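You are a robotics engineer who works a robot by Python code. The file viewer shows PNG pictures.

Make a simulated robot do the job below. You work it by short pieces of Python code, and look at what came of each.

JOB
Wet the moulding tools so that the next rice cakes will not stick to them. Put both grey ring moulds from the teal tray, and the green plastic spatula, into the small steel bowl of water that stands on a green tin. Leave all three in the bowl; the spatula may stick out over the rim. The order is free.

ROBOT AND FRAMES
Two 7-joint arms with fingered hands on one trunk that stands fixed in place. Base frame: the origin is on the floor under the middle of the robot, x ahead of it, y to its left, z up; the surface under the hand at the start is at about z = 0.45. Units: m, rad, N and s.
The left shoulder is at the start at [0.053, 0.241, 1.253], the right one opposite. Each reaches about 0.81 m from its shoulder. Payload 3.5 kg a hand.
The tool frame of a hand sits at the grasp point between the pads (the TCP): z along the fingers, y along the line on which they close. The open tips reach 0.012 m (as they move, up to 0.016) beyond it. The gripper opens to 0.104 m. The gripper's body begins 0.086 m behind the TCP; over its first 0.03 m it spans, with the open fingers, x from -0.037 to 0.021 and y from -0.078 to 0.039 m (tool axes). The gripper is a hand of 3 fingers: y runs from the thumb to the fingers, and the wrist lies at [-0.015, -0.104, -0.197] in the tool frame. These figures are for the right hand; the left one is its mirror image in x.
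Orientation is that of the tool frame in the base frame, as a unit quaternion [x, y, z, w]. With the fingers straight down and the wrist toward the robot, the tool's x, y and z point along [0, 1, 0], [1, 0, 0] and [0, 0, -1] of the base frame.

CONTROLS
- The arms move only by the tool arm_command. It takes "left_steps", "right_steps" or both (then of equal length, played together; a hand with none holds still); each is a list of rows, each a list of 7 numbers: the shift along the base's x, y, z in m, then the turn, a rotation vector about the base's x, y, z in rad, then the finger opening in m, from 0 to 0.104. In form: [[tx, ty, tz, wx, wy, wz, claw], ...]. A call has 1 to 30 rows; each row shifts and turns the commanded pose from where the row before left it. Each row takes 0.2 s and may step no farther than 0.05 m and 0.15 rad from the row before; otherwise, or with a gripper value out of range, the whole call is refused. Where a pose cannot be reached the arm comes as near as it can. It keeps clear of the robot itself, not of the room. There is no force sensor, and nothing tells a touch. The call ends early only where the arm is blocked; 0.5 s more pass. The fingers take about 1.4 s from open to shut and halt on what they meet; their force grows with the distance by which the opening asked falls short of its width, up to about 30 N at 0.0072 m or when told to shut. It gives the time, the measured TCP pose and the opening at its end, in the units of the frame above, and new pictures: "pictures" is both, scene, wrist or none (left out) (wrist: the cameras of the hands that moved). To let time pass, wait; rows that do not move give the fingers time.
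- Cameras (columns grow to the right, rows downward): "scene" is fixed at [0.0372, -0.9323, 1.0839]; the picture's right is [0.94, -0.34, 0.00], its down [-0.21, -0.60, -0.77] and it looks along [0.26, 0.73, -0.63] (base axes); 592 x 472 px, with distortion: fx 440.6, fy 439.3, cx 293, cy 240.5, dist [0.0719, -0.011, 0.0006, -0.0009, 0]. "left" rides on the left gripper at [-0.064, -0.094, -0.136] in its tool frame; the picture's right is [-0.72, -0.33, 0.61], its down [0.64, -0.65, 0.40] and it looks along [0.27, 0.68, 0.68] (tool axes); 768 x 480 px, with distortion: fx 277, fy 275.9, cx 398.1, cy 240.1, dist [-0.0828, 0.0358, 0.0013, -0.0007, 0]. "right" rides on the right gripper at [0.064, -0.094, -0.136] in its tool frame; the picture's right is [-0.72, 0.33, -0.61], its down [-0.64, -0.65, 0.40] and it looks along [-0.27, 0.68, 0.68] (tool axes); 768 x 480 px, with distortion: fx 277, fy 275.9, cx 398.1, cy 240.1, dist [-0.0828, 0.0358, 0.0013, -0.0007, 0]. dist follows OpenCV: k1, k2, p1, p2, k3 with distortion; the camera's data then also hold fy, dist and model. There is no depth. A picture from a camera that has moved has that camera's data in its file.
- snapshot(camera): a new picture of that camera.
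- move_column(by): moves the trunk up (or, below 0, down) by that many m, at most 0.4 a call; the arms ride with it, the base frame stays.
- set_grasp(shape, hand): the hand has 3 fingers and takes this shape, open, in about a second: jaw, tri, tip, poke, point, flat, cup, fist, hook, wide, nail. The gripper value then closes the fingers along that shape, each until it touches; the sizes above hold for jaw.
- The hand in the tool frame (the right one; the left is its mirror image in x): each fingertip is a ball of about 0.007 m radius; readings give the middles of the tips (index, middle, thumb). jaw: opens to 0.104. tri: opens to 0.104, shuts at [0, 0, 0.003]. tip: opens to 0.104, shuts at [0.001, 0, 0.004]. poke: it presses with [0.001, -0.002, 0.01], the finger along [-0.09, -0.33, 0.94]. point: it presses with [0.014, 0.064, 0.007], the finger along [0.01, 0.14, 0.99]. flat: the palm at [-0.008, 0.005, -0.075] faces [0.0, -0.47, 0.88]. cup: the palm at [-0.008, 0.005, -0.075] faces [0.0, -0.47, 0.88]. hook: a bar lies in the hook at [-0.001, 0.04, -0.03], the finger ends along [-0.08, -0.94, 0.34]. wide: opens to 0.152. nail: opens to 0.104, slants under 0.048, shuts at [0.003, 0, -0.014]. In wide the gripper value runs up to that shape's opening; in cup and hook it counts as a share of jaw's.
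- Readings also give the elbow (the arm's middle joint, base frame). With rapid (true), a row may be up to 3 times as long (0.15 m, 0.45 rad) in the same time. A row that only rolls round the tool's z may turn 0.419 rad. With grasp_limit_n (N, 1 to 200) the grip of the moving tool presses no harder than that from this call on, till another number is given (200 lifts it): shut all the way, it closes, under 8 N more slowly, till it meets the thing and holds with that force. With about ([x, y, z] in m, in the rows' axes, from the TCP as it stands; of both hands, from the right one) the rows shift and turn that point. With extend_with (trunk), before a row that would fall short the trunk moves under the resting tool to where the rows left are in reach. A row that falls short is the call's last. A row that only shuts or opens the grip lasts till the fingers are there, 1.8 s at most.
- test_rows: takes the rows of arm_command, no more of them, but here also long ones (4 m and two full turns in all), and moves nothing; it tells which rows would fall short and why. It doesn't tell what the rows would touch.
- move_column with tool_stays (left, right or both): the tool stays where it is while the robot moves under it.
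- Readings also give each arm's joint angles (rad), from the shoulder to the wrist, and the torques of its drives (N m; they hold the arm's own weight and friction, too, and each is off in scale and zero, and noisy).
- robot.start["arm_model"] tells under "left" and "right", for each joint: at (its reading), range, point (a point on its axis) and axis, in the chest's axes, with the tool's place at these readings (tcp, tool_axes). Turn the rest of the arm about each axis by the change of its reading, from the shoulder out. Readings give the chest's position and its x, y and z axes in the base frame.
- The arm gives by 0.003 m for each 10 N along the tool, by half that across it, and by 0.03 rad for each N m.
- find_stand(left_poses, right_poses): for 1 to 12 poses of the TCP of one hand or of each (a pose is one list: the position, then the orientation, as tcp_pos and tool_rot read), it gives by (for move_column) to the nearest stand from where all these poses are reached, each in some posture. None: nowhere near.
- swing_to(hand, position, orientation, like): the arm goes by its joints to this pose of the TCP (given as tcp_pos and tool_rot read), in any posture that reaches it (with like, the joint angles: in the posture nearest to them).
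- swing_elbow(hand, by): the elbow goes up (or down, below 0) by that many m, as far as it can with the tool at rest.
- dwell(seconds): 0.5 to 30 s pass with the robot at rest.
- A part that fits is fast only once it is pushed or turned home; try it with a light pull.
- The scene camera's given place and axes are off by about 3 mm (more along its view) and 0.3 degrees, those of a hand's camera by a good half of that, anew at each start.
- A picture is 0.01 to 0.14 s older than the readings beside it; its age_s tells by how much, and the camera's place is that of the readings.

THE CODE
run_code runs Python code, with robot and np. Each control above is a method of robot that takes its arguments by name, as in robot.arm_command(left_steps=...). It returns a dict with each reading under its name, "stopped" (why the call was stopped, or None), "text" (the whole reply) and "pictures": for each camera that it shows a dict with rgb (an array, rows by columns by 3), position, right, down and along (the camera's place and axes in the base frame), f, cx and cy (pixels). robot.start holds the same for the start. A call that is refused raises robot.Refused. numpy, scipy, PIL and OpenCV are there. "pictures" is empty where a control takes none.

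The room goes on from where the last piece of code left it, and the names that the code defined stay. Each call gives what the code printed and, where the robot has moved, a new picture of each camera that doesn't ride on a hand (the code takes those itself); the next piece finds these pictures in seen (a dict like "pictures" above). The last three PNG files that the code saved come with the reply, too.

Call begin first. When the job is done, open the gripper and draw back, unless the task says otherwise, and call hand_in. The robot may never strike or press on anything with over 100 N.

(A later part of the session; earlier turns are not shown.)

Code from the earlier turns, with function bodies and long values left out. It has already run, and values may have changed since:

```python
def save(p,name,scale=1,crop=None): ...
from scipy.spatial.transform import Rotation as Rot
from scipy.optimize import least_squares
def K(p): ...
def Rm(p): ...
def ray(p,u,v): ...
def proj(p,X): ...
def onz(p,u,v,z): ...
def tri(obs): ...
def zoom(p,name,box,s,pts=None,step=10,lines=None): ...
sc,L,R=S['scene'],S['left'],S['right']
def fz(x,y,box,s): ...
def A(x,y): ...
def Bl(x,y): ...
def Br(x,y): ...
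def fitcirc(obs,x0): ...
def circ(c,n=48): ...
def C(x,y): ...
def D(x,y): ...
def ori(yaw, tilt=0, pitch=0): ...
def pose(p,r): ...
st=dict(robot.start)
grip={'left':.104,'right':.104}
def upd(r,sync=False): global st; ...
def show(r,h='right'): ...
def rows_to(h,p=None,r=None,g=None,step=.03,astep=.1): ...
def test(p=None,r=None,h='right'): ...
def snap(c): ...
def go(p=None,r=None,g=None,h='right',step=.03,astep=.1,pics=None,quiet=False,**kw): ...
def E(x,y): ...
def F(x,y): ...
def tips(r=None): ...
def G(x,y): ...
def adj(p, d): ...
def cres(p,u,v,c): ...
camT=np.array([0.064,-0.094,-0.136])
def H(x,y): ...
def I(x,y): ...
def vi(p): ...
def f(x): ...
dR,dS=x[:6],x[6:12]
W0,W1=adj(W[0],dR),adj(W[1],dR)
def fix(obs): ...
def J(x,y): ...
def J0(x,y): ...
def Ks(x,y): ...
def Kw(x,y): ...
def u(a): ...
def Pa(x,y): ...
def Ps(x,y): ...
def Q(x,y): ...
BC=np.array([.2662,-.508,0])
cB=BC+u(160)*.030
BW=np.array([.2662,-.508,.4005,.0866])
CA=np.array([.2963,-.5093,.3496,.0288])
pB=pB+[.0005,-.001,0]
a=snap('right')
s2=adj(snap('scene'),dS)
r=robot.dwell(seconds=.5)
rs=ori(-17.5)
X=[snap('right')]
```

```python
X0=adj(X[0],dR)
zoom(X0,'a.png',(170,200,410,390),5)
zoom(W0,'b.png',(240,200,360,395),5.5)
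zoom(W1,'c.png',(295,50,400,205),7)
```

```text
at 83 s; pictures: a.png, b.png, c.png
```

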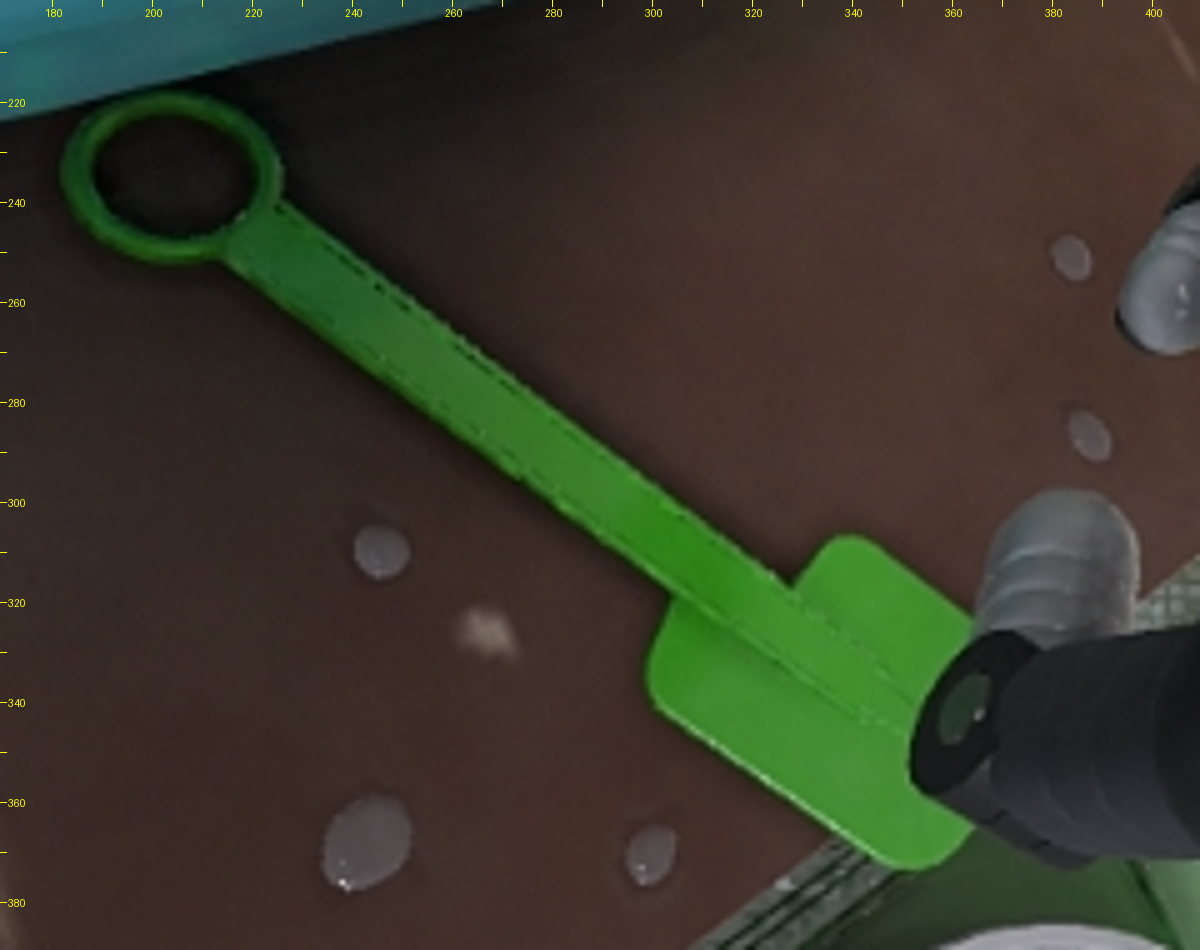

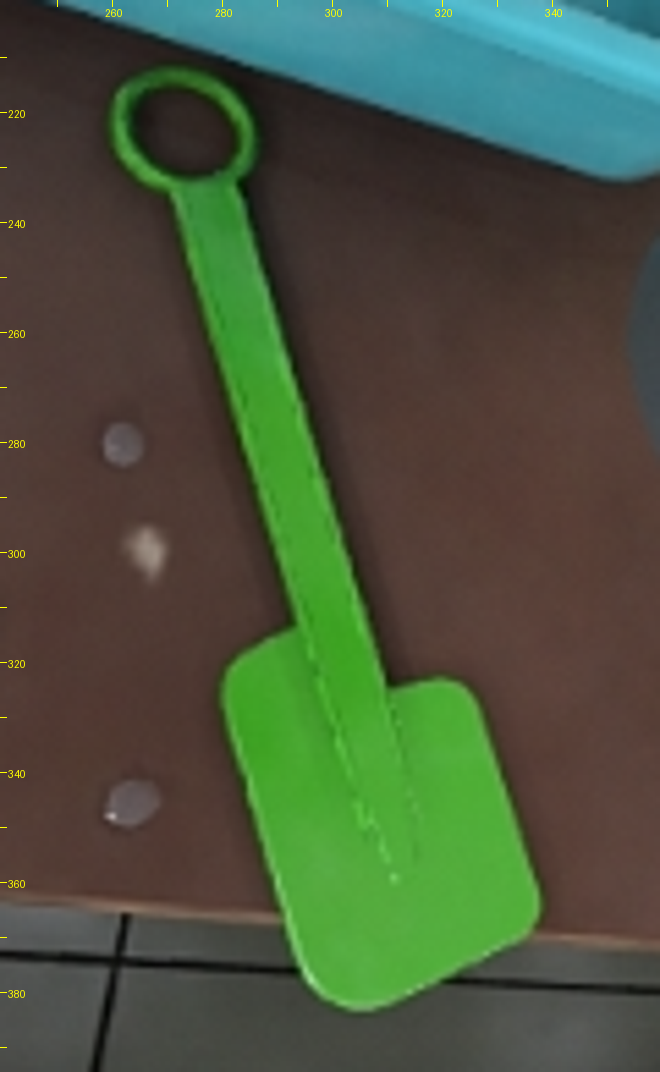

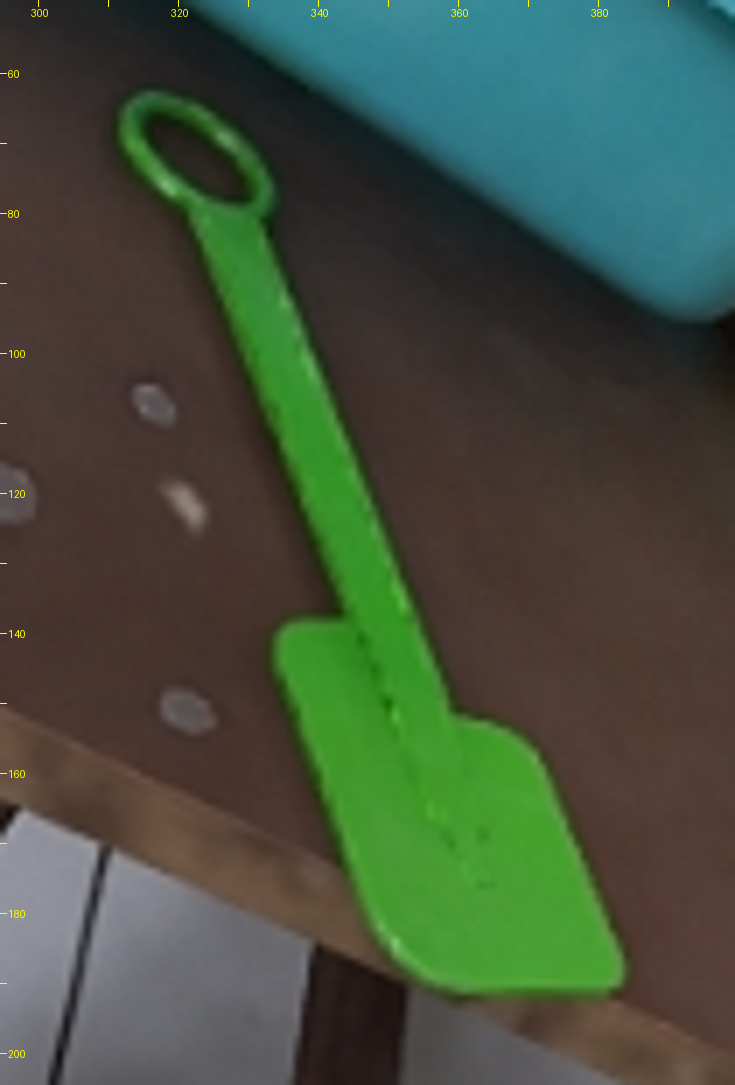

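```python
def Xa(x,y): return (X0,)+fz(x,y,(170,200),5)
def Xb(x,y): return (W0,)+fz(x,y,(240,200),5.5)
def Xc(x,y): return (W1,)+fz(x,y,(295,50),7)
for n,o in dict(loop=[Xa(174,177),Xb(184,129),Xc(196,152)],d1=[Xa(381,551),Xb(123,444),Xc(154,404)],d2=[Xa(651,855),Xb(133,803),Xc(188,712)],mark=[Xa(487,632),Xb(147,549),Xc(186,505)],neckL=[Xa(672,597),Xb(297,626),Xc(343,618)],neckR=[Xa(793,588),Xb(388,689),Xc(453,714)]).items():
    print(n,tri(o))
for n,q in dict(L0=Xa(222,262),R0=Xa(286,198),L1=Xa(672,597),R1=Xa(793,588),Lm=Xa(520,478),Rm=Xa(580,432),loopend=Xa(75,130)).items(): print(n,onz(*q,.451).round(4))
for n,q in dict(L0=Xb(171,195),R0=Xb(240,182),L1=Xb(297,626),R1=Xb(388,689),tip=Xb(445,980),bl=Xb(260,840),br=Xb(512,810),loopend=Xb(165,67)).items(): print(n,onz(*q,.451).round(4))
```

```text
loop (array([ 0.4122, -0.294 ,  0.4497]), [0.0005, 0.0004, 0.0002])
d1 (array([ 0.3717, -0.3406,  0.4466]), [0.0006, 0.0003, 0.0003])
d2 (array([ 0.341 , -0.3915,  0.4471]), [0.0009, 0.0004, 0.0005])
mark (array([ 0.3652, -0.3584,  0.4464]), [0.0006, 0.0002, 0.0004])
neckL (array([ 0.3775, -0.383 ,  0.4489]), [0.0007, 0.0009, 0.0002])
neckR (array([ 0.3848, -0.4021,  0.4494]), [0.0007, 0.0001, 0.0006])
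L0 [ 0.4019 -0.3046  0.451 ]
R0 [ 0.4148 -0.3079  0.451 ]
L1 [ 0.3764 -0.3818  0.451 ]
R1 [ 0.3837 -0.4009  0.451 ]
Lm [ 0.3865 -0.354   0.451 ]
Rm [ 0.3965 -0.3601  0.451 ]
loopend [ 0.4124 -0.2803  0.451 ]
L0 [ 0.4022 -0.3054  0.451 ]
R0 [ 0.4153 -0.3084  0.451 ]
L1 [ 0.3771 -0.3837  0.451 ]
R1 [ 0.384 -0.402  0.451]
tip [ 0.3635 -0.4467  0.451 ]
bl [ 0.3524 -0.4087  0.451 ]
br [ 0.39   -0.4329  0.451 ]
loopend [ 0.4155 -0.2821  0.451 ]
at 83 s; pictures: none, as the robot has not moved
```

```python
rs=ori(-17.8)
G0=np.array([.3874,-.3724,0])
ps_=G0-rs.apply([.002,-.0004,0])
for q in ((150,358),(300,322),(490,265),(540,245)):
    print(rs.inv().apply(onz(X0,*fz(*q,(0,0),1.5),.522)-(ps_+[0,0,.44])).round(3))
go(ps_+[0,0,.49],rs,step=.012)
go(ps_+[0,0,.456],step=.008)
X.append(snap('right'));X1=adj(X[-1],dR)
hd=np.array([.306,.952,0]);hn=np.array([.952,-.306,0])
line=np.array([G0+hd*t+hn*s_+[0,0,.4505] for t in np.arange(-.02,.07,.01) for s_ in(-.0064,.0064)])
zoom(X1,'a.png',(250,170,480,370),5,np.r_[line,tips()])
zoom(adj(snap('scene'),dS),'s.png',(320,230,420,320),10,np.r_[line,tips()])
print(st['right_fingertips'])
```

```text
[ 0.091 -0.056 -0.082]
[ 0.076 -0.024 -0.082]
[ 0.048  0.054 -0.082]
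[ 0.038  0.09  -0.082]
t 84.6 stopped None pos [0.387, -0.3762, 0.4909] rot [0.807, 0.59, -0.002, 0.001] open 0.0253 
  q [-0.269, 0.264, 0.347, 2.313, 0.251, -1.03, 0.279] tau [-1.49, 2.82, 1.7, 5.09, -0.1, 0.65, -0.05] elbow [0.002, -0.3297, 0.6934]
t 86.0 stopped None pos [0.388, -0.3761, 0.4561] rot [0.807, 0.59, -0.001, 0.0] open 0.0253 
  q [-0.251, 0.237, 0.307, 2.196, 0.218, -0.922, 0.26] tau [-1.51, 3.15, 1.96, 5.15, -0.06, 0.64, -0.05] elbow [0.0098, -0.3207, 0.685]
[[0.002, 0.0198, -0.0132], [-0.0085, -0.0041, -0.047], [0.0021, -0.0207, -0.0151]]
at 86 s; pictures: scene, a.png, s.png
```

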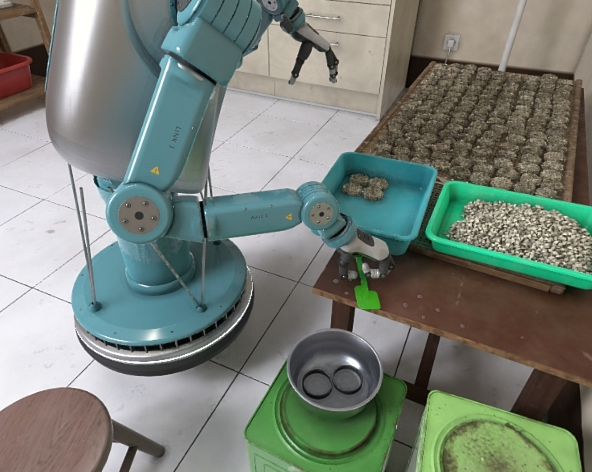

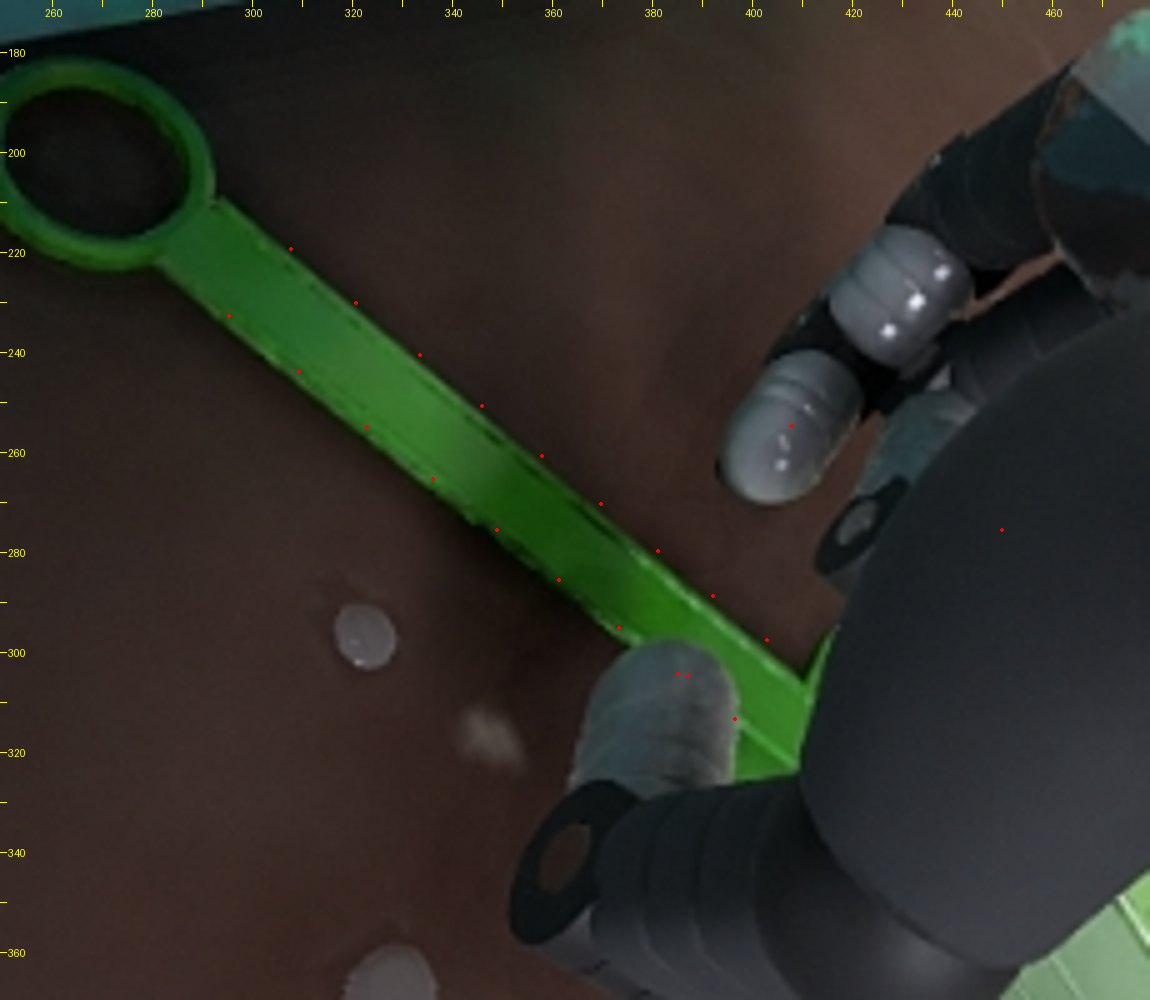

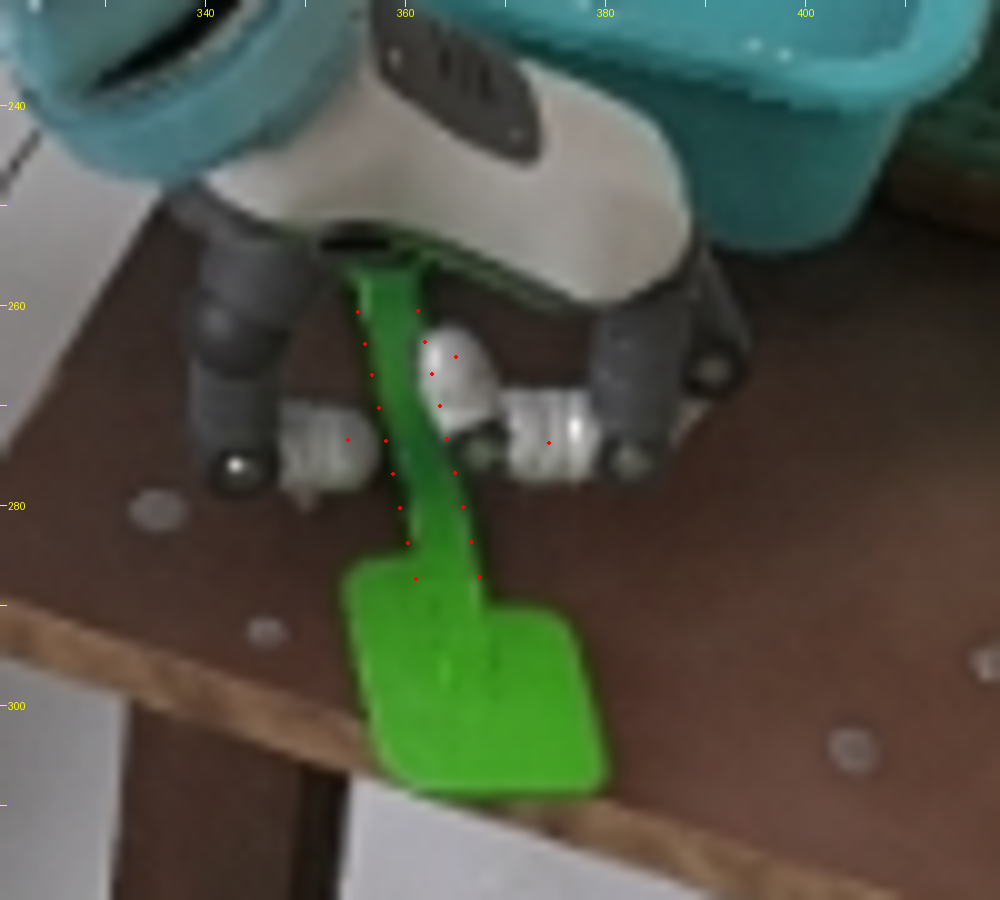

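```python
ps_=ps_+hd*.002
for z in (.448,.444,.442,.4405,.439):
    go(ps_+[0,0,z],step=.004);print(z,st['right_fingertips'])
    if z<.443 and st['right_joint torques'][3]<4.2: break
X.append(snap('right'));X2=adj(X[-1],dR)
zoom(X2,'a.png',(280,170,480,370),5)
zoom(adj(snap('scene'),dS),'s.png',(320,230,420,320),10)
```

```text
t 87.0 stopped None pos [0.3877, -0.3744, 0.4476] rot [0.807, 0.59, -0.001, 0.0] open 0.0253 
  q [-0.241, 0.227, 0.295, 2.168, 0.204, -0.901, 0.257] tau [-1.82, 2.64, 1.89, 5.18, -0.15, 0.66, -0.03] elbow [0.0091, -0.3166, 0.6815]
0.448 [[0.002, 0.0198, -0.0132], [-0.0085, -0.0041, -0.047], [0.0021, -0.0207, -0.0151]]
t 87.7 stopped None pos [0.3888, -0.3744, 0.4446] rot [0.807, 0.59, -0.001, 0.0] open 0.0253 
  q [-0.237, 0.227, 0.29, 2.154, 0.202, -0.89, 0.255] tau [-1.66, 2.32, 1.65, 5.19, -0.19, 0.67, -0.08] elbow [0.0122, -0.3143, 0.6816]
0.444 [[0.002, 0.0198, -0.0132], [-0.0085, -0.0041, -0.047], [0.0021, -0.0207, -0.0151]]
t 88.2 stopped None pos [0.3891, -0.3739, 0.4414] rot [0.807, 0.59, 0.0, 0.001] open 0.0259 
  q [-0.236, 0.225, 0.29, 2.149, 0.201, -0.883, 0.253] tau [-1.95, 2.14, 1.09, 4.02, -0.03, 0.2, -0.11] elbow [0.0122, -0.3143, 0.6816]
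0.442 [[0.0028, 0.0205, -0.0143], [-0.0085, -0.0041, -0.047], [0.0021, -0.0207, -0.0151]]
at 88 s; pictures: scene, a.png, s.png
```

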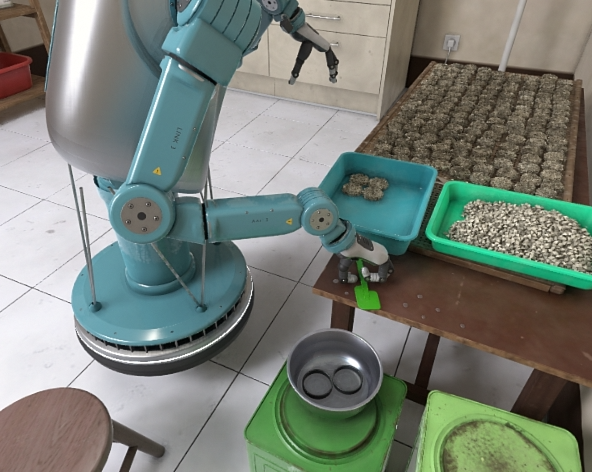

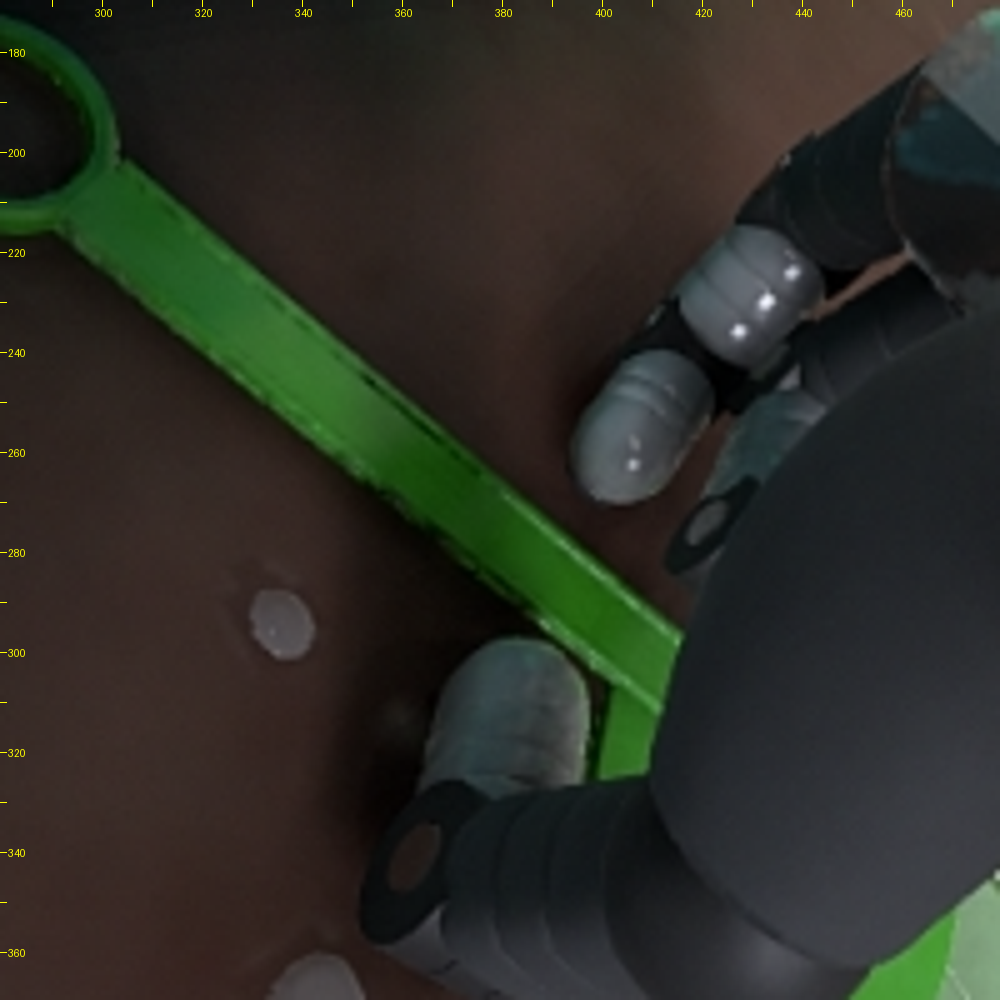

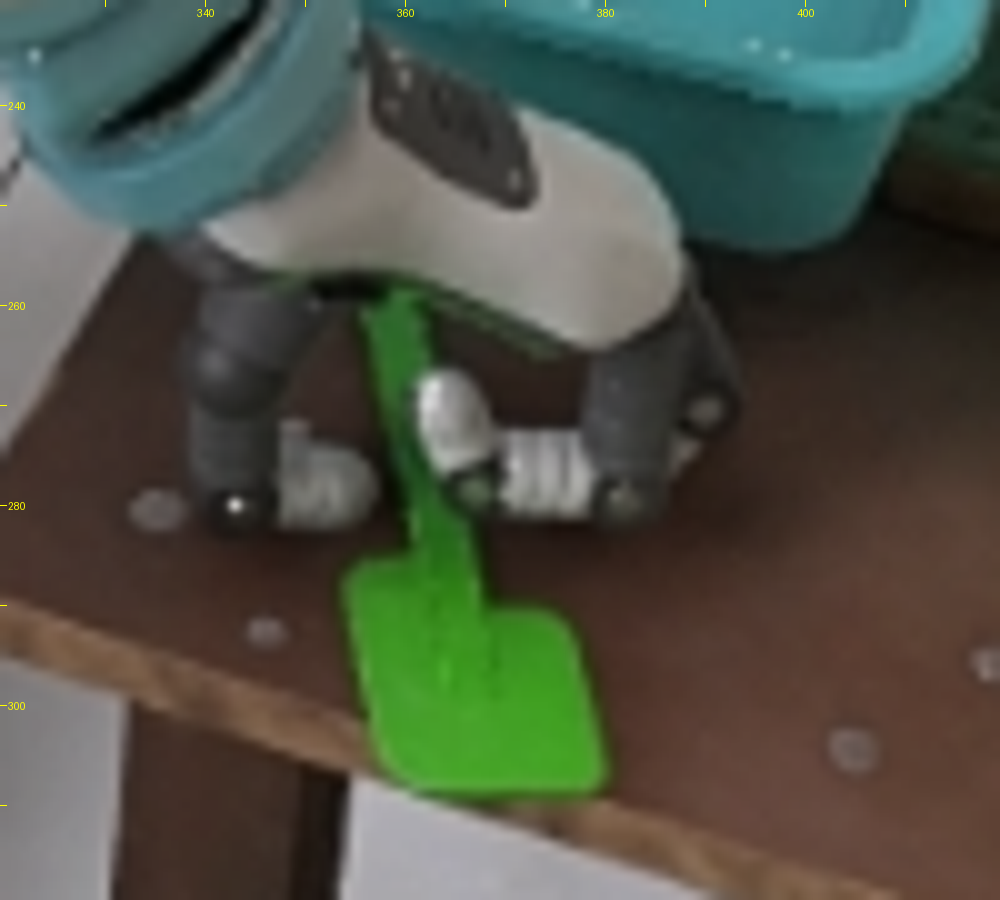

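```python
go(ps_+[0,0,.441]);print(st['right_fingertips'])
go(g=0,grasp_limit_n=5);print(st['right_fingertips'])
r=robot.dwell(seconds=.5);upd(r);show(r);print(st['right_fingertips'])
a=snap('right');zoom(a,'a.png',(250,150,480,370),4)
go(ps_+[0,0,.465],step=.008);print(st['right_fingertips'])
a=snap('right');zoom(a,'b.png',(250,150,480,370),4)
zoom(adj(snap('scene'),dS),'s.png',(320,230,420,320),10)
```

```text
t 88.5 stopped None pos [0.3893, -0.3738, 0.441] rot [0.807, 0.59, 0.0, 0.001] open 0.0262 
  q [-0.236, 0.225, 0.29, 2.147, 0.201, -0.883, 0.253] tau [-1.63, 2.97, 1.37, 3.66, -0.05, 0.17, -0.07] elbow [0.0122, -0.3143, 0.6816]
[[0.0023, 0.0203, -0.0139], [-0.0085, -0.0041, -0.047], [0.0021, -0.0207, -0.0151]]
t 89.2 stopped None pos [0.3902, -0.3738, 0.4425] rot [0.807, 0.59, 0.0, 0.001] open 0.0183 
  q [-0.234, 0.225, 0.288, 2.145, 0.201, -0.881, 0.253] tau [-2.89, 1.94, 1.18, 3.59, -0.11, 0.01, -0.09] elbow [0.0122, -0.3143, 0.6816]
[[0.0034, 0.0138, -0.0145], [-0.0085, -0.0041, -0.047], [0.0019, -0.0163, -0.0151]]
t 89.7 stopped None pos [0.3902, -0.3748, 0.4426] rot [0.807, 0.591, 0.0, 0.002] open 0.0088 
  q [-0.234, 0.225, 0.29, 2.145, 0.201, -0.881, 0.253] tau [-3.34, 2.53, 0.67, 3.38, 0.22, -0.19, -0.1] elbow [0.0122, -0.3143, 0.6816]
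[[0.0031, 0.0104, -0.0142], [-0.0085, -0.0041, -0.047], [0.002, -0.0134, -0.0156]]
t 90.8 stopped None pos [0.3862, -0.3743, 0.4634] rot [0.807, 0.591, -0.001, 0.0] open 0.0059 
  q [-0.257, 0.237, 0.312, 2.227, 0.218, -0.949, 0.265] tau [-1.57, 3.25, 1.92, 5.18, -0.06, 0.58, 0.0] elbow [0.0076, -0.3226, 0.6877]
[[0.0043, 0.0091, -0.0144], [-0.0087, -0.0038, -0.0562], [0.0031, -0.0135, -0.015]]
at 91 s; pictures: scene, a.png, b.png, s.png
```

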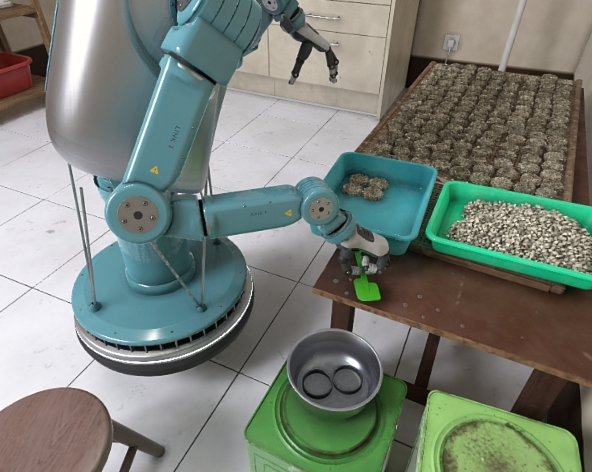

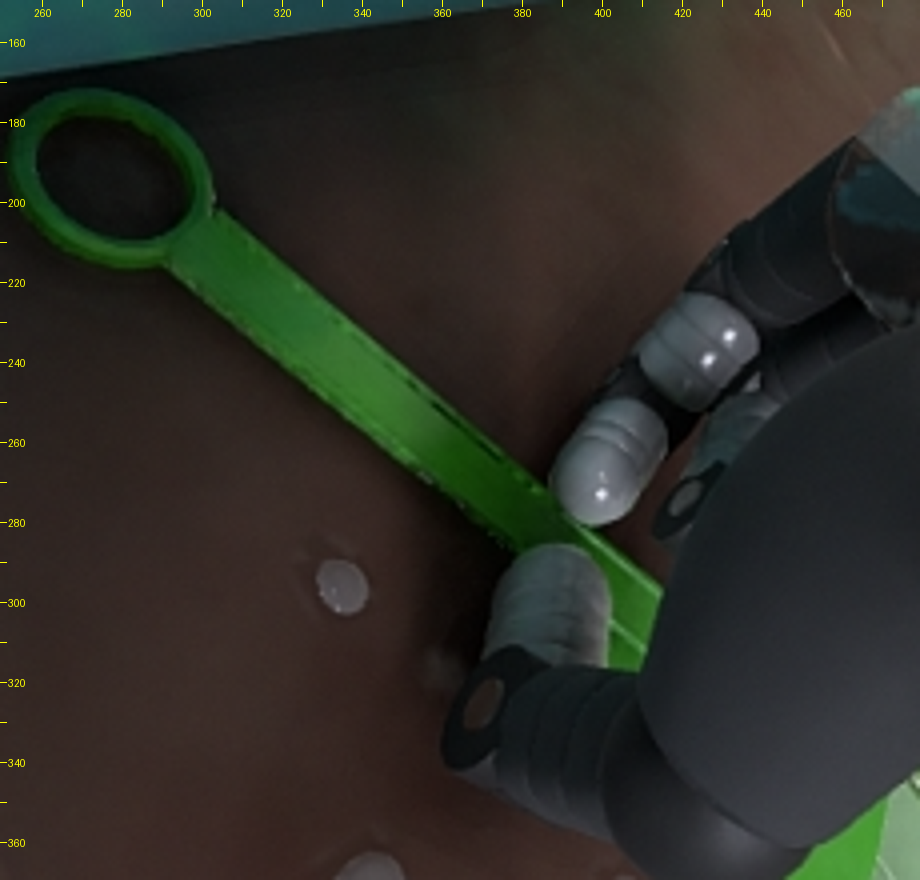

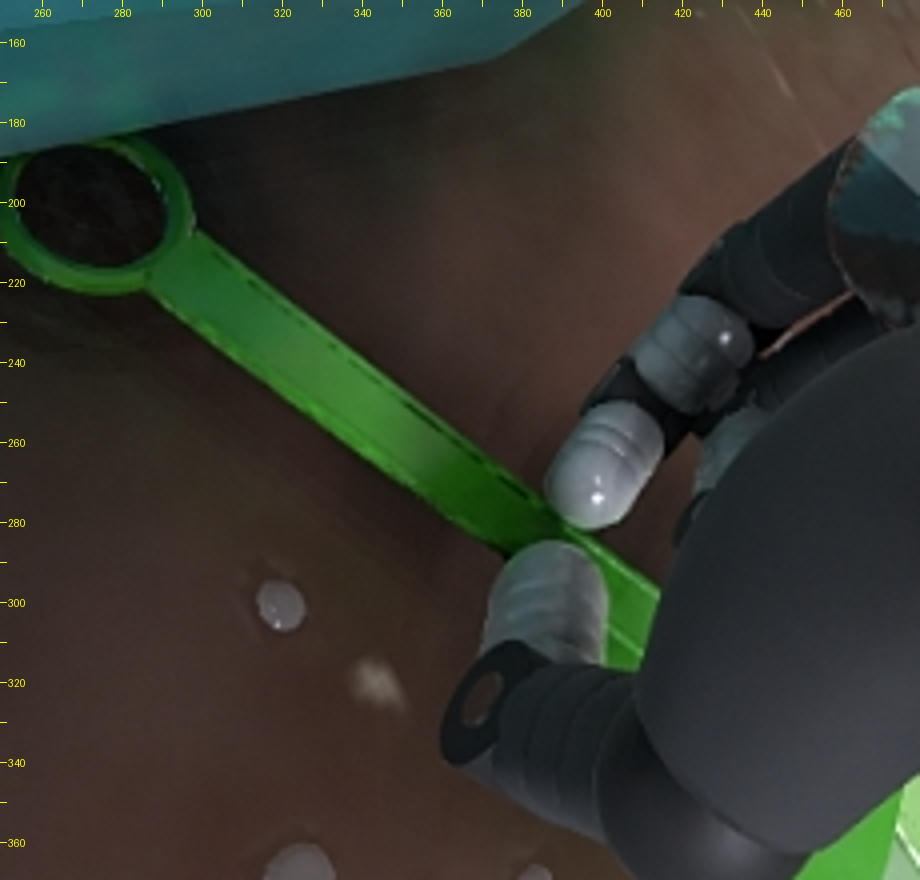

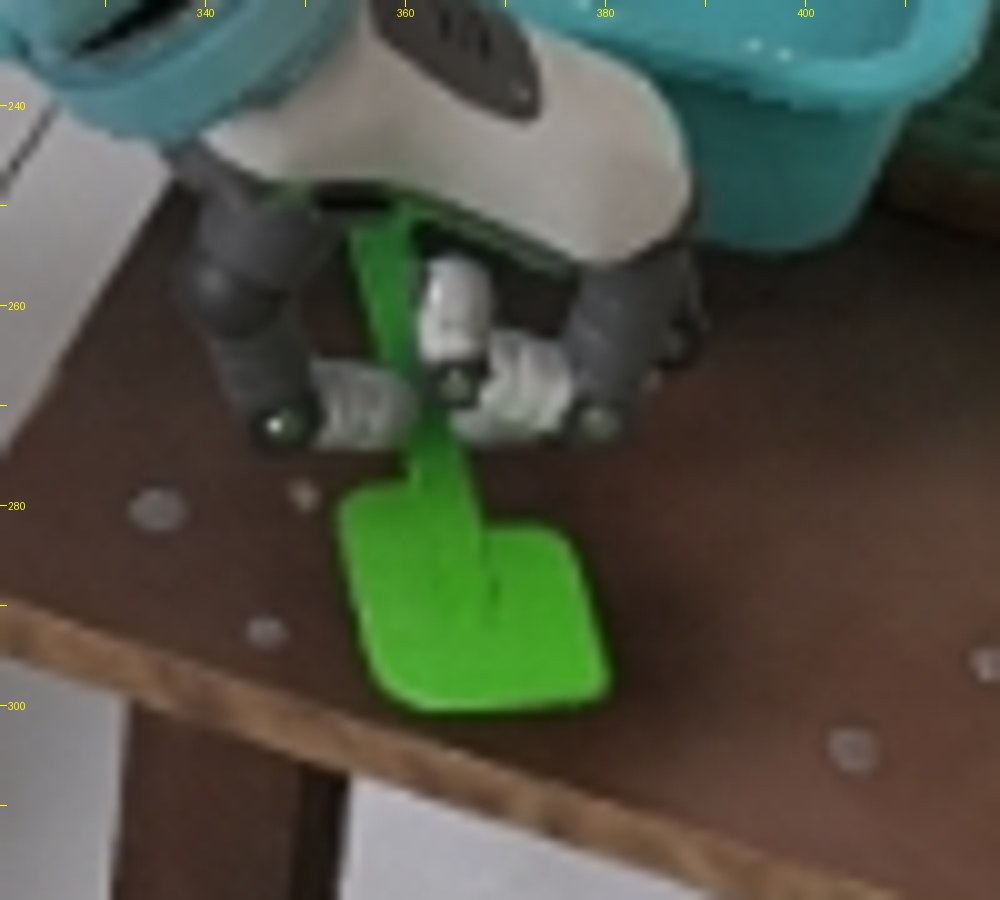

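```python
go(ps_-hd*.035+[0,0,.465],step=.007)
a=snap('right');zoom(a,'a.png',(220,130,500,390),4)
go(ps_-hd*.05+[0,0,.48],step=.007)
go([.275,-.505,.48],ori(-10),step=.012)
Y=[snap('right')];save(Y[0],'b.png',1.5)
s3=adj(snap('scene'),dS);zoom(s3,'s.png',(260,270,420,430),6)
```

```text
t 92.2 stopped None pos [0.3787, -0.4071, 0.4641] rot [0.807, 0.591, -0.001, 0.0] open 0.0059 
  q [-0.302, 0.314, 0.387, 2.183, 0.34, -0.892, 0.243] tau [-1.27, 4.04, 2.67, 4.63, -0.02, 0.53, -0.05] elbow [-0.0007, -0.3408, 0.7008]
t 93.3 stopped None pos [0.3736, -0.4202, 0.4789] rot [0.807, 0.591, -0.001, 0.0] open 0.0059 
  q [-0.332, 0.356, 0.442, 2.208, 0.403, -0.909, 0.244] tau [-2.15, 4.28, 2.97, 4.91, -0.04, 0.56, -0.05] elbow [-0.0023, -0.359, 0.7085]
t 95.9 stopped None pos [0.2748, -0.5071, 0.4807] rot [0.766, 0.643, 0.001, 0.001] open 0.0059 
  q [-0.86, 0.634, 0.621, 2.0, 1.042, -0.346, -0.112] tau [-3.96, 2.22, 4.12, 2.17, -0.06, 0.56, -0.03] elbow [-0.0434, -0.4306, 0.8434]
at 96 s; pictures: scene, a.png, b.png, s.png
```

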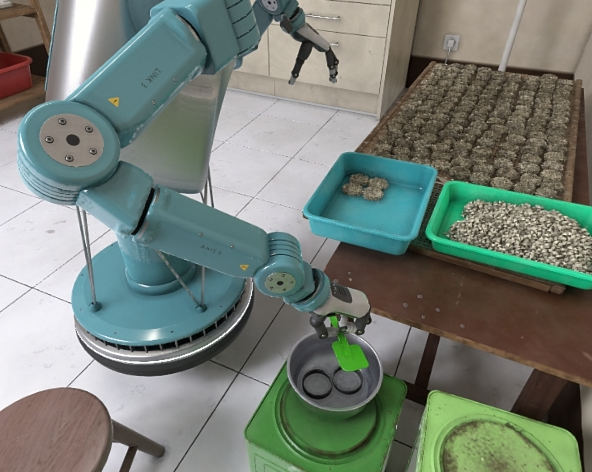

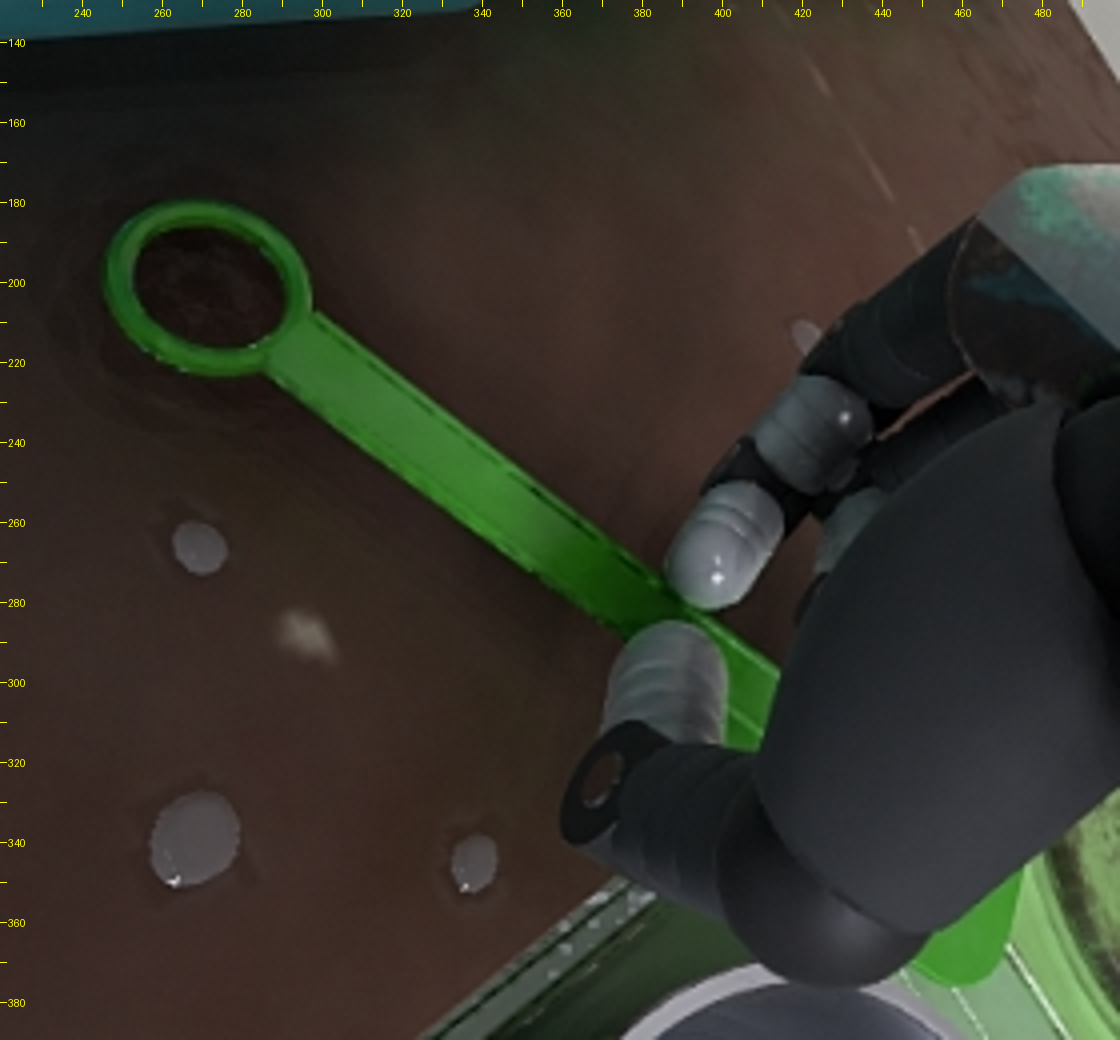

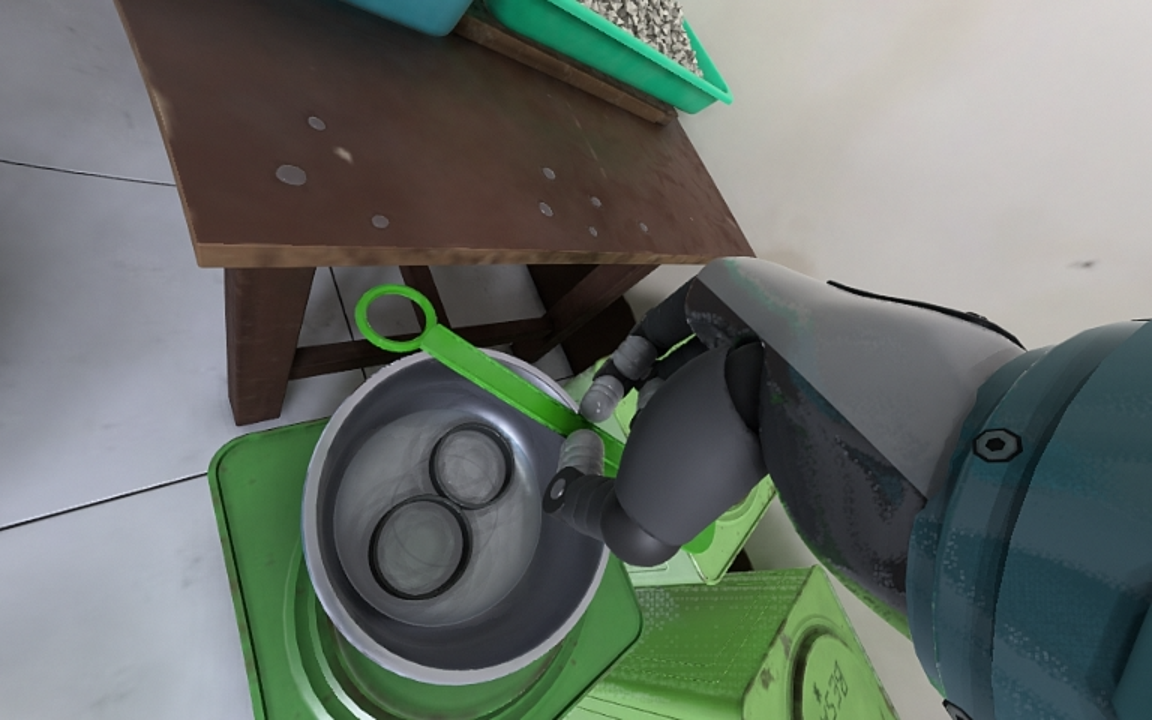

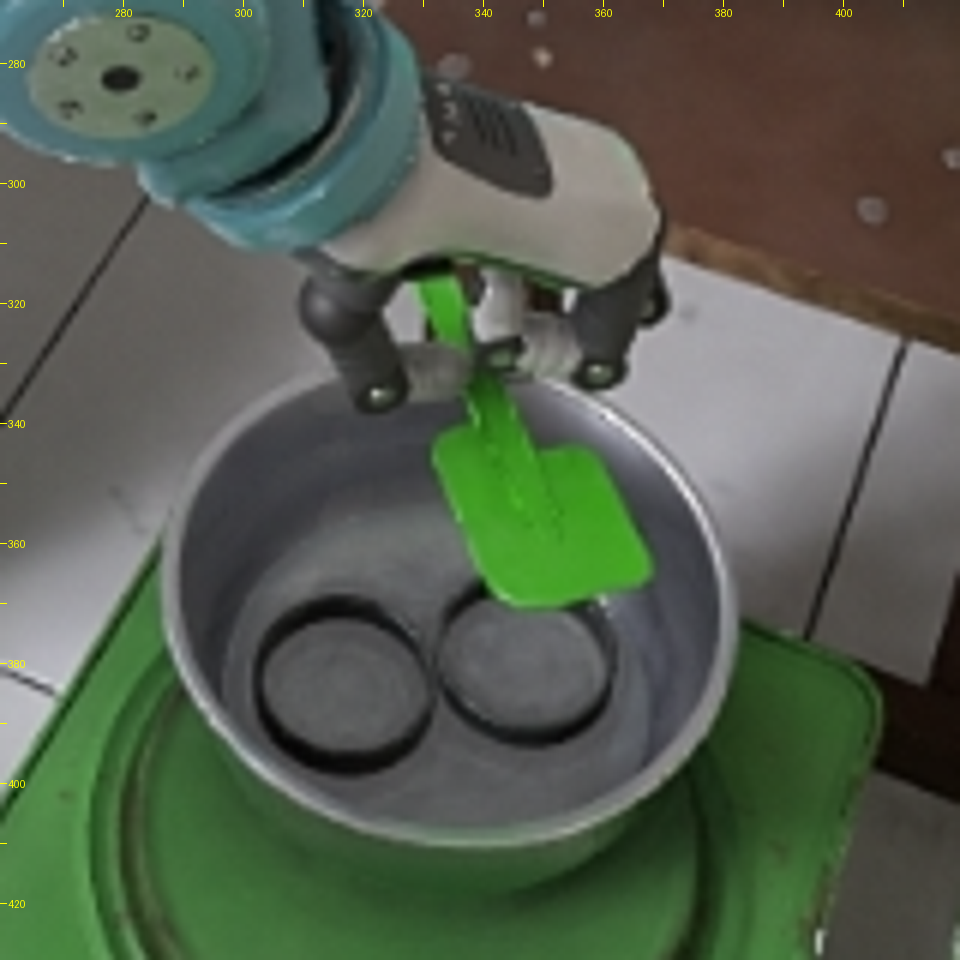

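```python
# outline in the spatula's frame (x to the loop, y across, z down), origin on the handle's mid plane at G0
Rs0=ori(-17.8); O0=G0+[0,0,.4487]
def loc(q,z=.449): return Rs0.inv().apply(onz(*q,z)-O0)
blade=np.array([loc(Xb(*q)) for q in [(297,626),(240,655),(221,695),(260,840),(300,965),(325,1000),(365,1011),(445,980),(520,943),(542,905),(512,810),(475,705),(445,679),(388,689)]])
loopc=loc(Xb(184,129)); print(blade.round(4),loopc.round(4))
tt=np.linspace(0,2*np.pi,12,endpoint=False)
loop=loopc+np.c_[np.cos(tt),np.sin(tt),0*tt]*.0135
handle=np.array([[x_,s_,0] for x_ in np.arange(-.01,.07,.01) for s_ in(-.0063,.0063)])
SP=np.r_[blade,loop,handle]
Y0=adj(Y[0],dR)
def camtool(p):
    # tool pose from the (unadjusted) wrist camera's pose
    Mt=np.array([[-0.72,0.33,-0.61],[-0.64,-0.65,0.40],[-0.27,0.68,0.68]])
    Mt=Rm(R)@Rot.from_quat(robot.start['right_tool_rot']).as_matrix()
    Rt=Rm(p).T@Mt
    return p['position']-Rt@camT,Rot.from_matrix(Rt)
pT,rT=camtool(Y[0]);print(pT,rT.as_quat(),st['right_tcp_pos'])
def world(x,P,pT,rT): return pT+rT.apply(Rot.from_rotvec(x[3:]).apply(P)+x[:3])
def S3(x,y): return np.array(fz(x,y,(260,270),6))
def f(x):
    out=list((proj(Y0,world(x,[loopc],pT,rT))[0]-np.array(fz(396,318,(0,0),1.5)))/1)
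    for i,q in ((0,(468,425)),(13,(533,449)),(6,(520,604)),(9,(651,573)),(2,(433,448)),(12,(585,447))):
        out+=list((proj(s3,world(x,[blade[i]],pT,rT))[0]-S3(*q))/1.2)
    out+=list((x[:3]-[.002,-.002,-.009])/.0015)+list(x[3:]/.1)
    return out
s=least_squares(f,[.002,-.002,-.009,0,0,0],x_scale=.01);xs=s.x;print(xs.round(4),np.round(s.fun,1))
zoom(Y0,'a.png',(220,170,500,390),4,world(xs,SP,pT,rT));zoom(s3,'s.png',(300,290,400,390),9,world(xs,SP,pT,rT))
def Ya(x,y): return (Y0,)+fz(x,y,(0,0),1.5)
print('A',onz(*Ya(471,463),.3496),'B',onz(*Ya(421,546),.3496))
```

```text
[[-0.0137 -0.0055 -0.0003]
 [-0.0156 -0.0162 -0.0003]
 [-0.0209 -0.0211 -0.0003]
 [-0.0453 -0.0216 -0.0003]
 [-0.066  -0.0212 -0.0003]
 [-0.0727 -0.019  -0.0003]
 [-0.0771 -0.0135 -0.0003]
 [-0.0784  0.0008 -0.0003]
 [-0.0785  0.0155 -0.0003]
 [-0.0744  0.0217 -0.0003]
 [-0.057   0.022  -0.0003]
 [-0.0371  0.0215 -0.0003]
 [-0.0309  0.0175 -0.0003]
 [-0.0291  0.0067 -0.0003]] [ 0.0823  0.0002 -0.0003]
[ 0.27504439 -0.50642847  0.48034402] [0.76530498 0.64366399 0.00178534 0.00133258] [0.2748, -0.5071, 0.4807]
[ 0.0013 -0.0042 -0.0068  0.0235 -0.0688 -0.0969] [ 0.5 -0.2  0.6 -1.1  0.2  0.1  1.3  0.   0.1 -0.8 -0.6 -0.  -1.6 -0.1 -0.5 -1.4  1.5  0.2 -0.7 -1. ]
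A [ 0.29440896 -0.50538361  0.3496    ] B [ 0.2364502  -0.49698201  0.3496    ]
at 96 s; pictures: a.png, s.png
```

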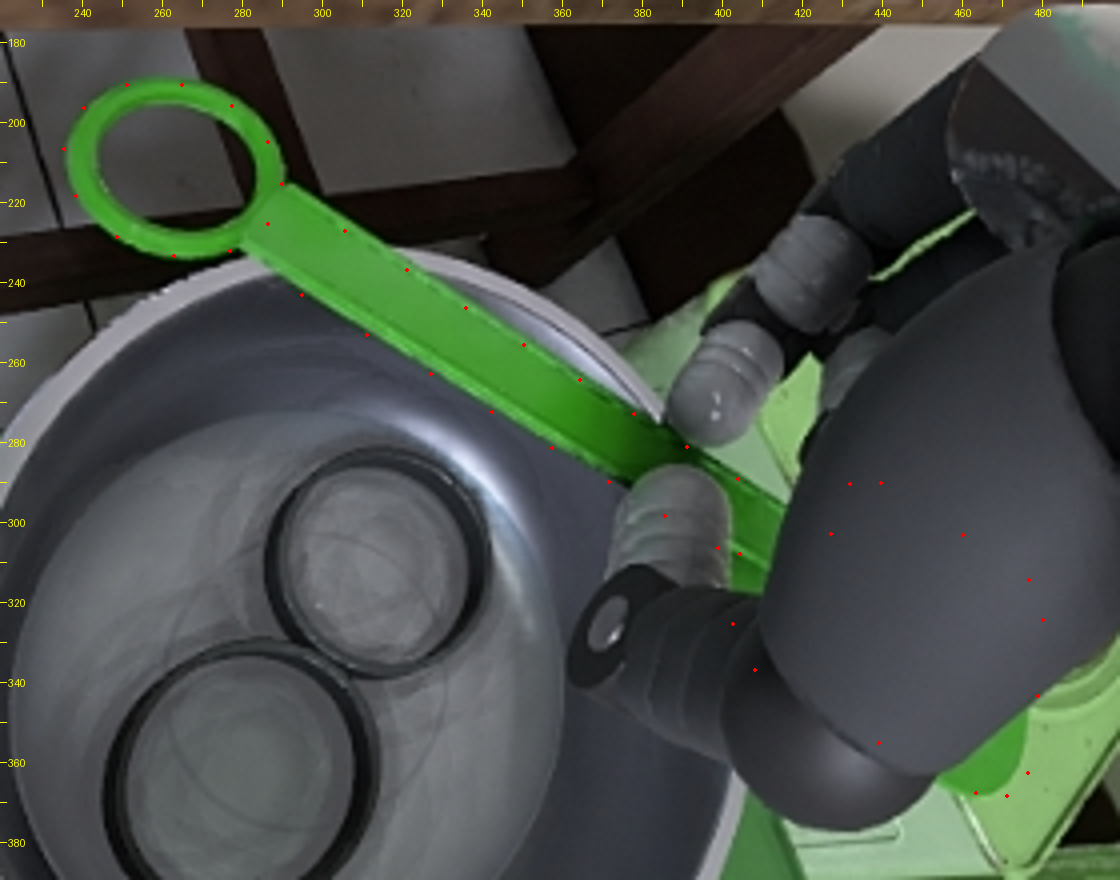

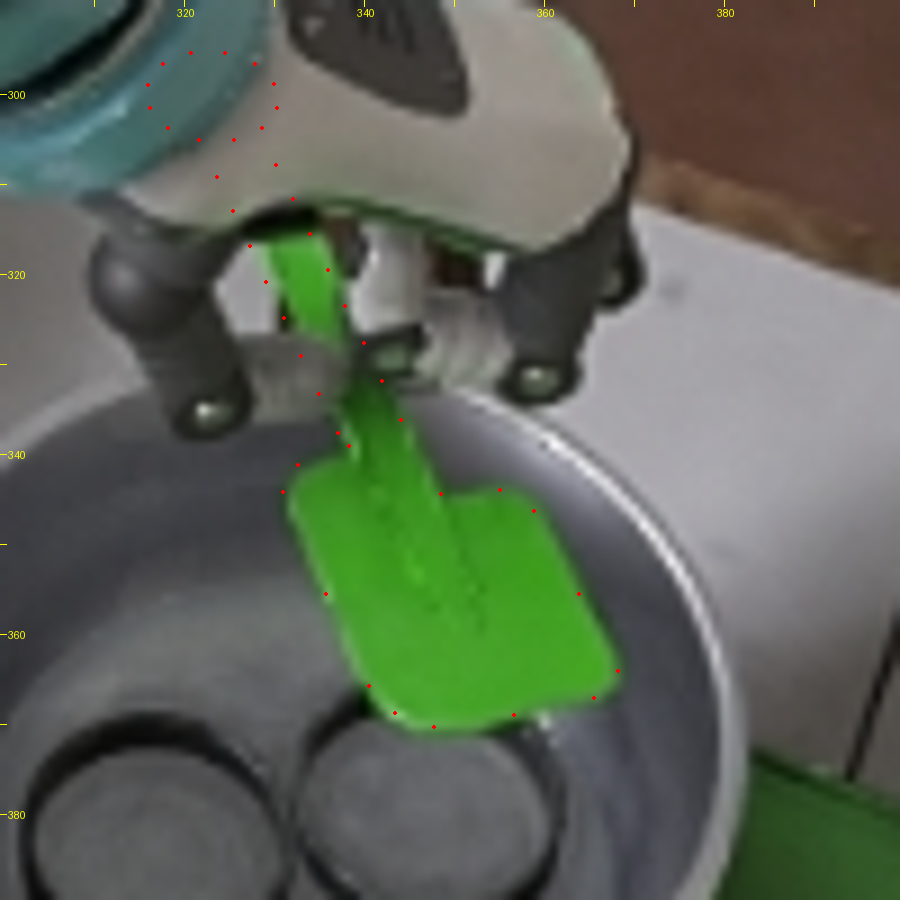

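```python
tipL=np.array([-.0785,0,0])
def toolfor(xs,yaw,tilt,tipw):
    Rs=ori(yaw,tilt); rt=Rs*Rot.from_rotvec(xs[3:]).inv()
    return tipw-rt.apply(Rot.from_rotvec(xs[3:]).apply(tipL)+xs[:3]),rt
xg=xs.copy();xg[3]=0;xg[4]=-.03
tipw=BC+u(260)*.050
p1,r1_=toolfor(xg,-10,28,tipw+[0,0,.405]);p2,_=toolfor(xg,-10,28,tipw+[0,0,.338]);print(p1,p2)
test(p1,r1_);test(p2,r1_)
go(p1,r1_,step=.01,astep=.06)
go(p1-[0,0,.035],step=.008)
Y.append(snap('right'));Y1=adj(Y[-1],dR);pT,rT=camtool(Y[-1])
s3=adj(snap('scene'),dS)
zoom(Y1,'a.png',(200,150,520,440),3.6,world(xs,SP,pT,rT));zoom(s3,'s.png',(270,300,410,430),7,world(xs,SP,pT,rT))
```

```text
[ 0.27383565 -0.48785813  0.43514014] [ 0.27383565 -0.48785813  0.36814014]
every row is in reach
right fingertips at the last pose, as now bent (base frame): [[0.282, -0.495, 0.448], [0.264, -0.524, 0.48], [0.261, -0.492, 0.449]]
every row is in reach
right fingertips at the last pose, as now bent (base frame): [[0.282, -0.495, 0.381], [0.264, -0.524, 0.413], [0.261, -0.492, 0.382]]
t 98.2 stopped None pos [0.2752, -0.4883, 0.4342] rot [0.771, 0.584, 0.188, -0.171] open 0.0059 
  q [-0.569, 0.63, 0.538, 1.517, 2.089, -0.705, -0.883] tau [-4.54, 5.06, 4.11, 2.36, 0.39, -0.01, -0.02] elbow [-0.0136, -0.4285, 0.7792]
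t 99.6 stopped None pos [0.2737, -0.4907, 0.3992] rot [0.77, 0.585, 0.188, -0.171] open 0.0059 
  q [-0.429, 0.607, 0.457, 1.346, 2.096, -0.737, -0.991] tau [-4.48, 6.89, 3.67, 1.86, 0.33, -0.1, -0.02] elbow [0.0052, -0.4223, 0.7561]
at 100 s; pictures: scene, a.png, s.png
```

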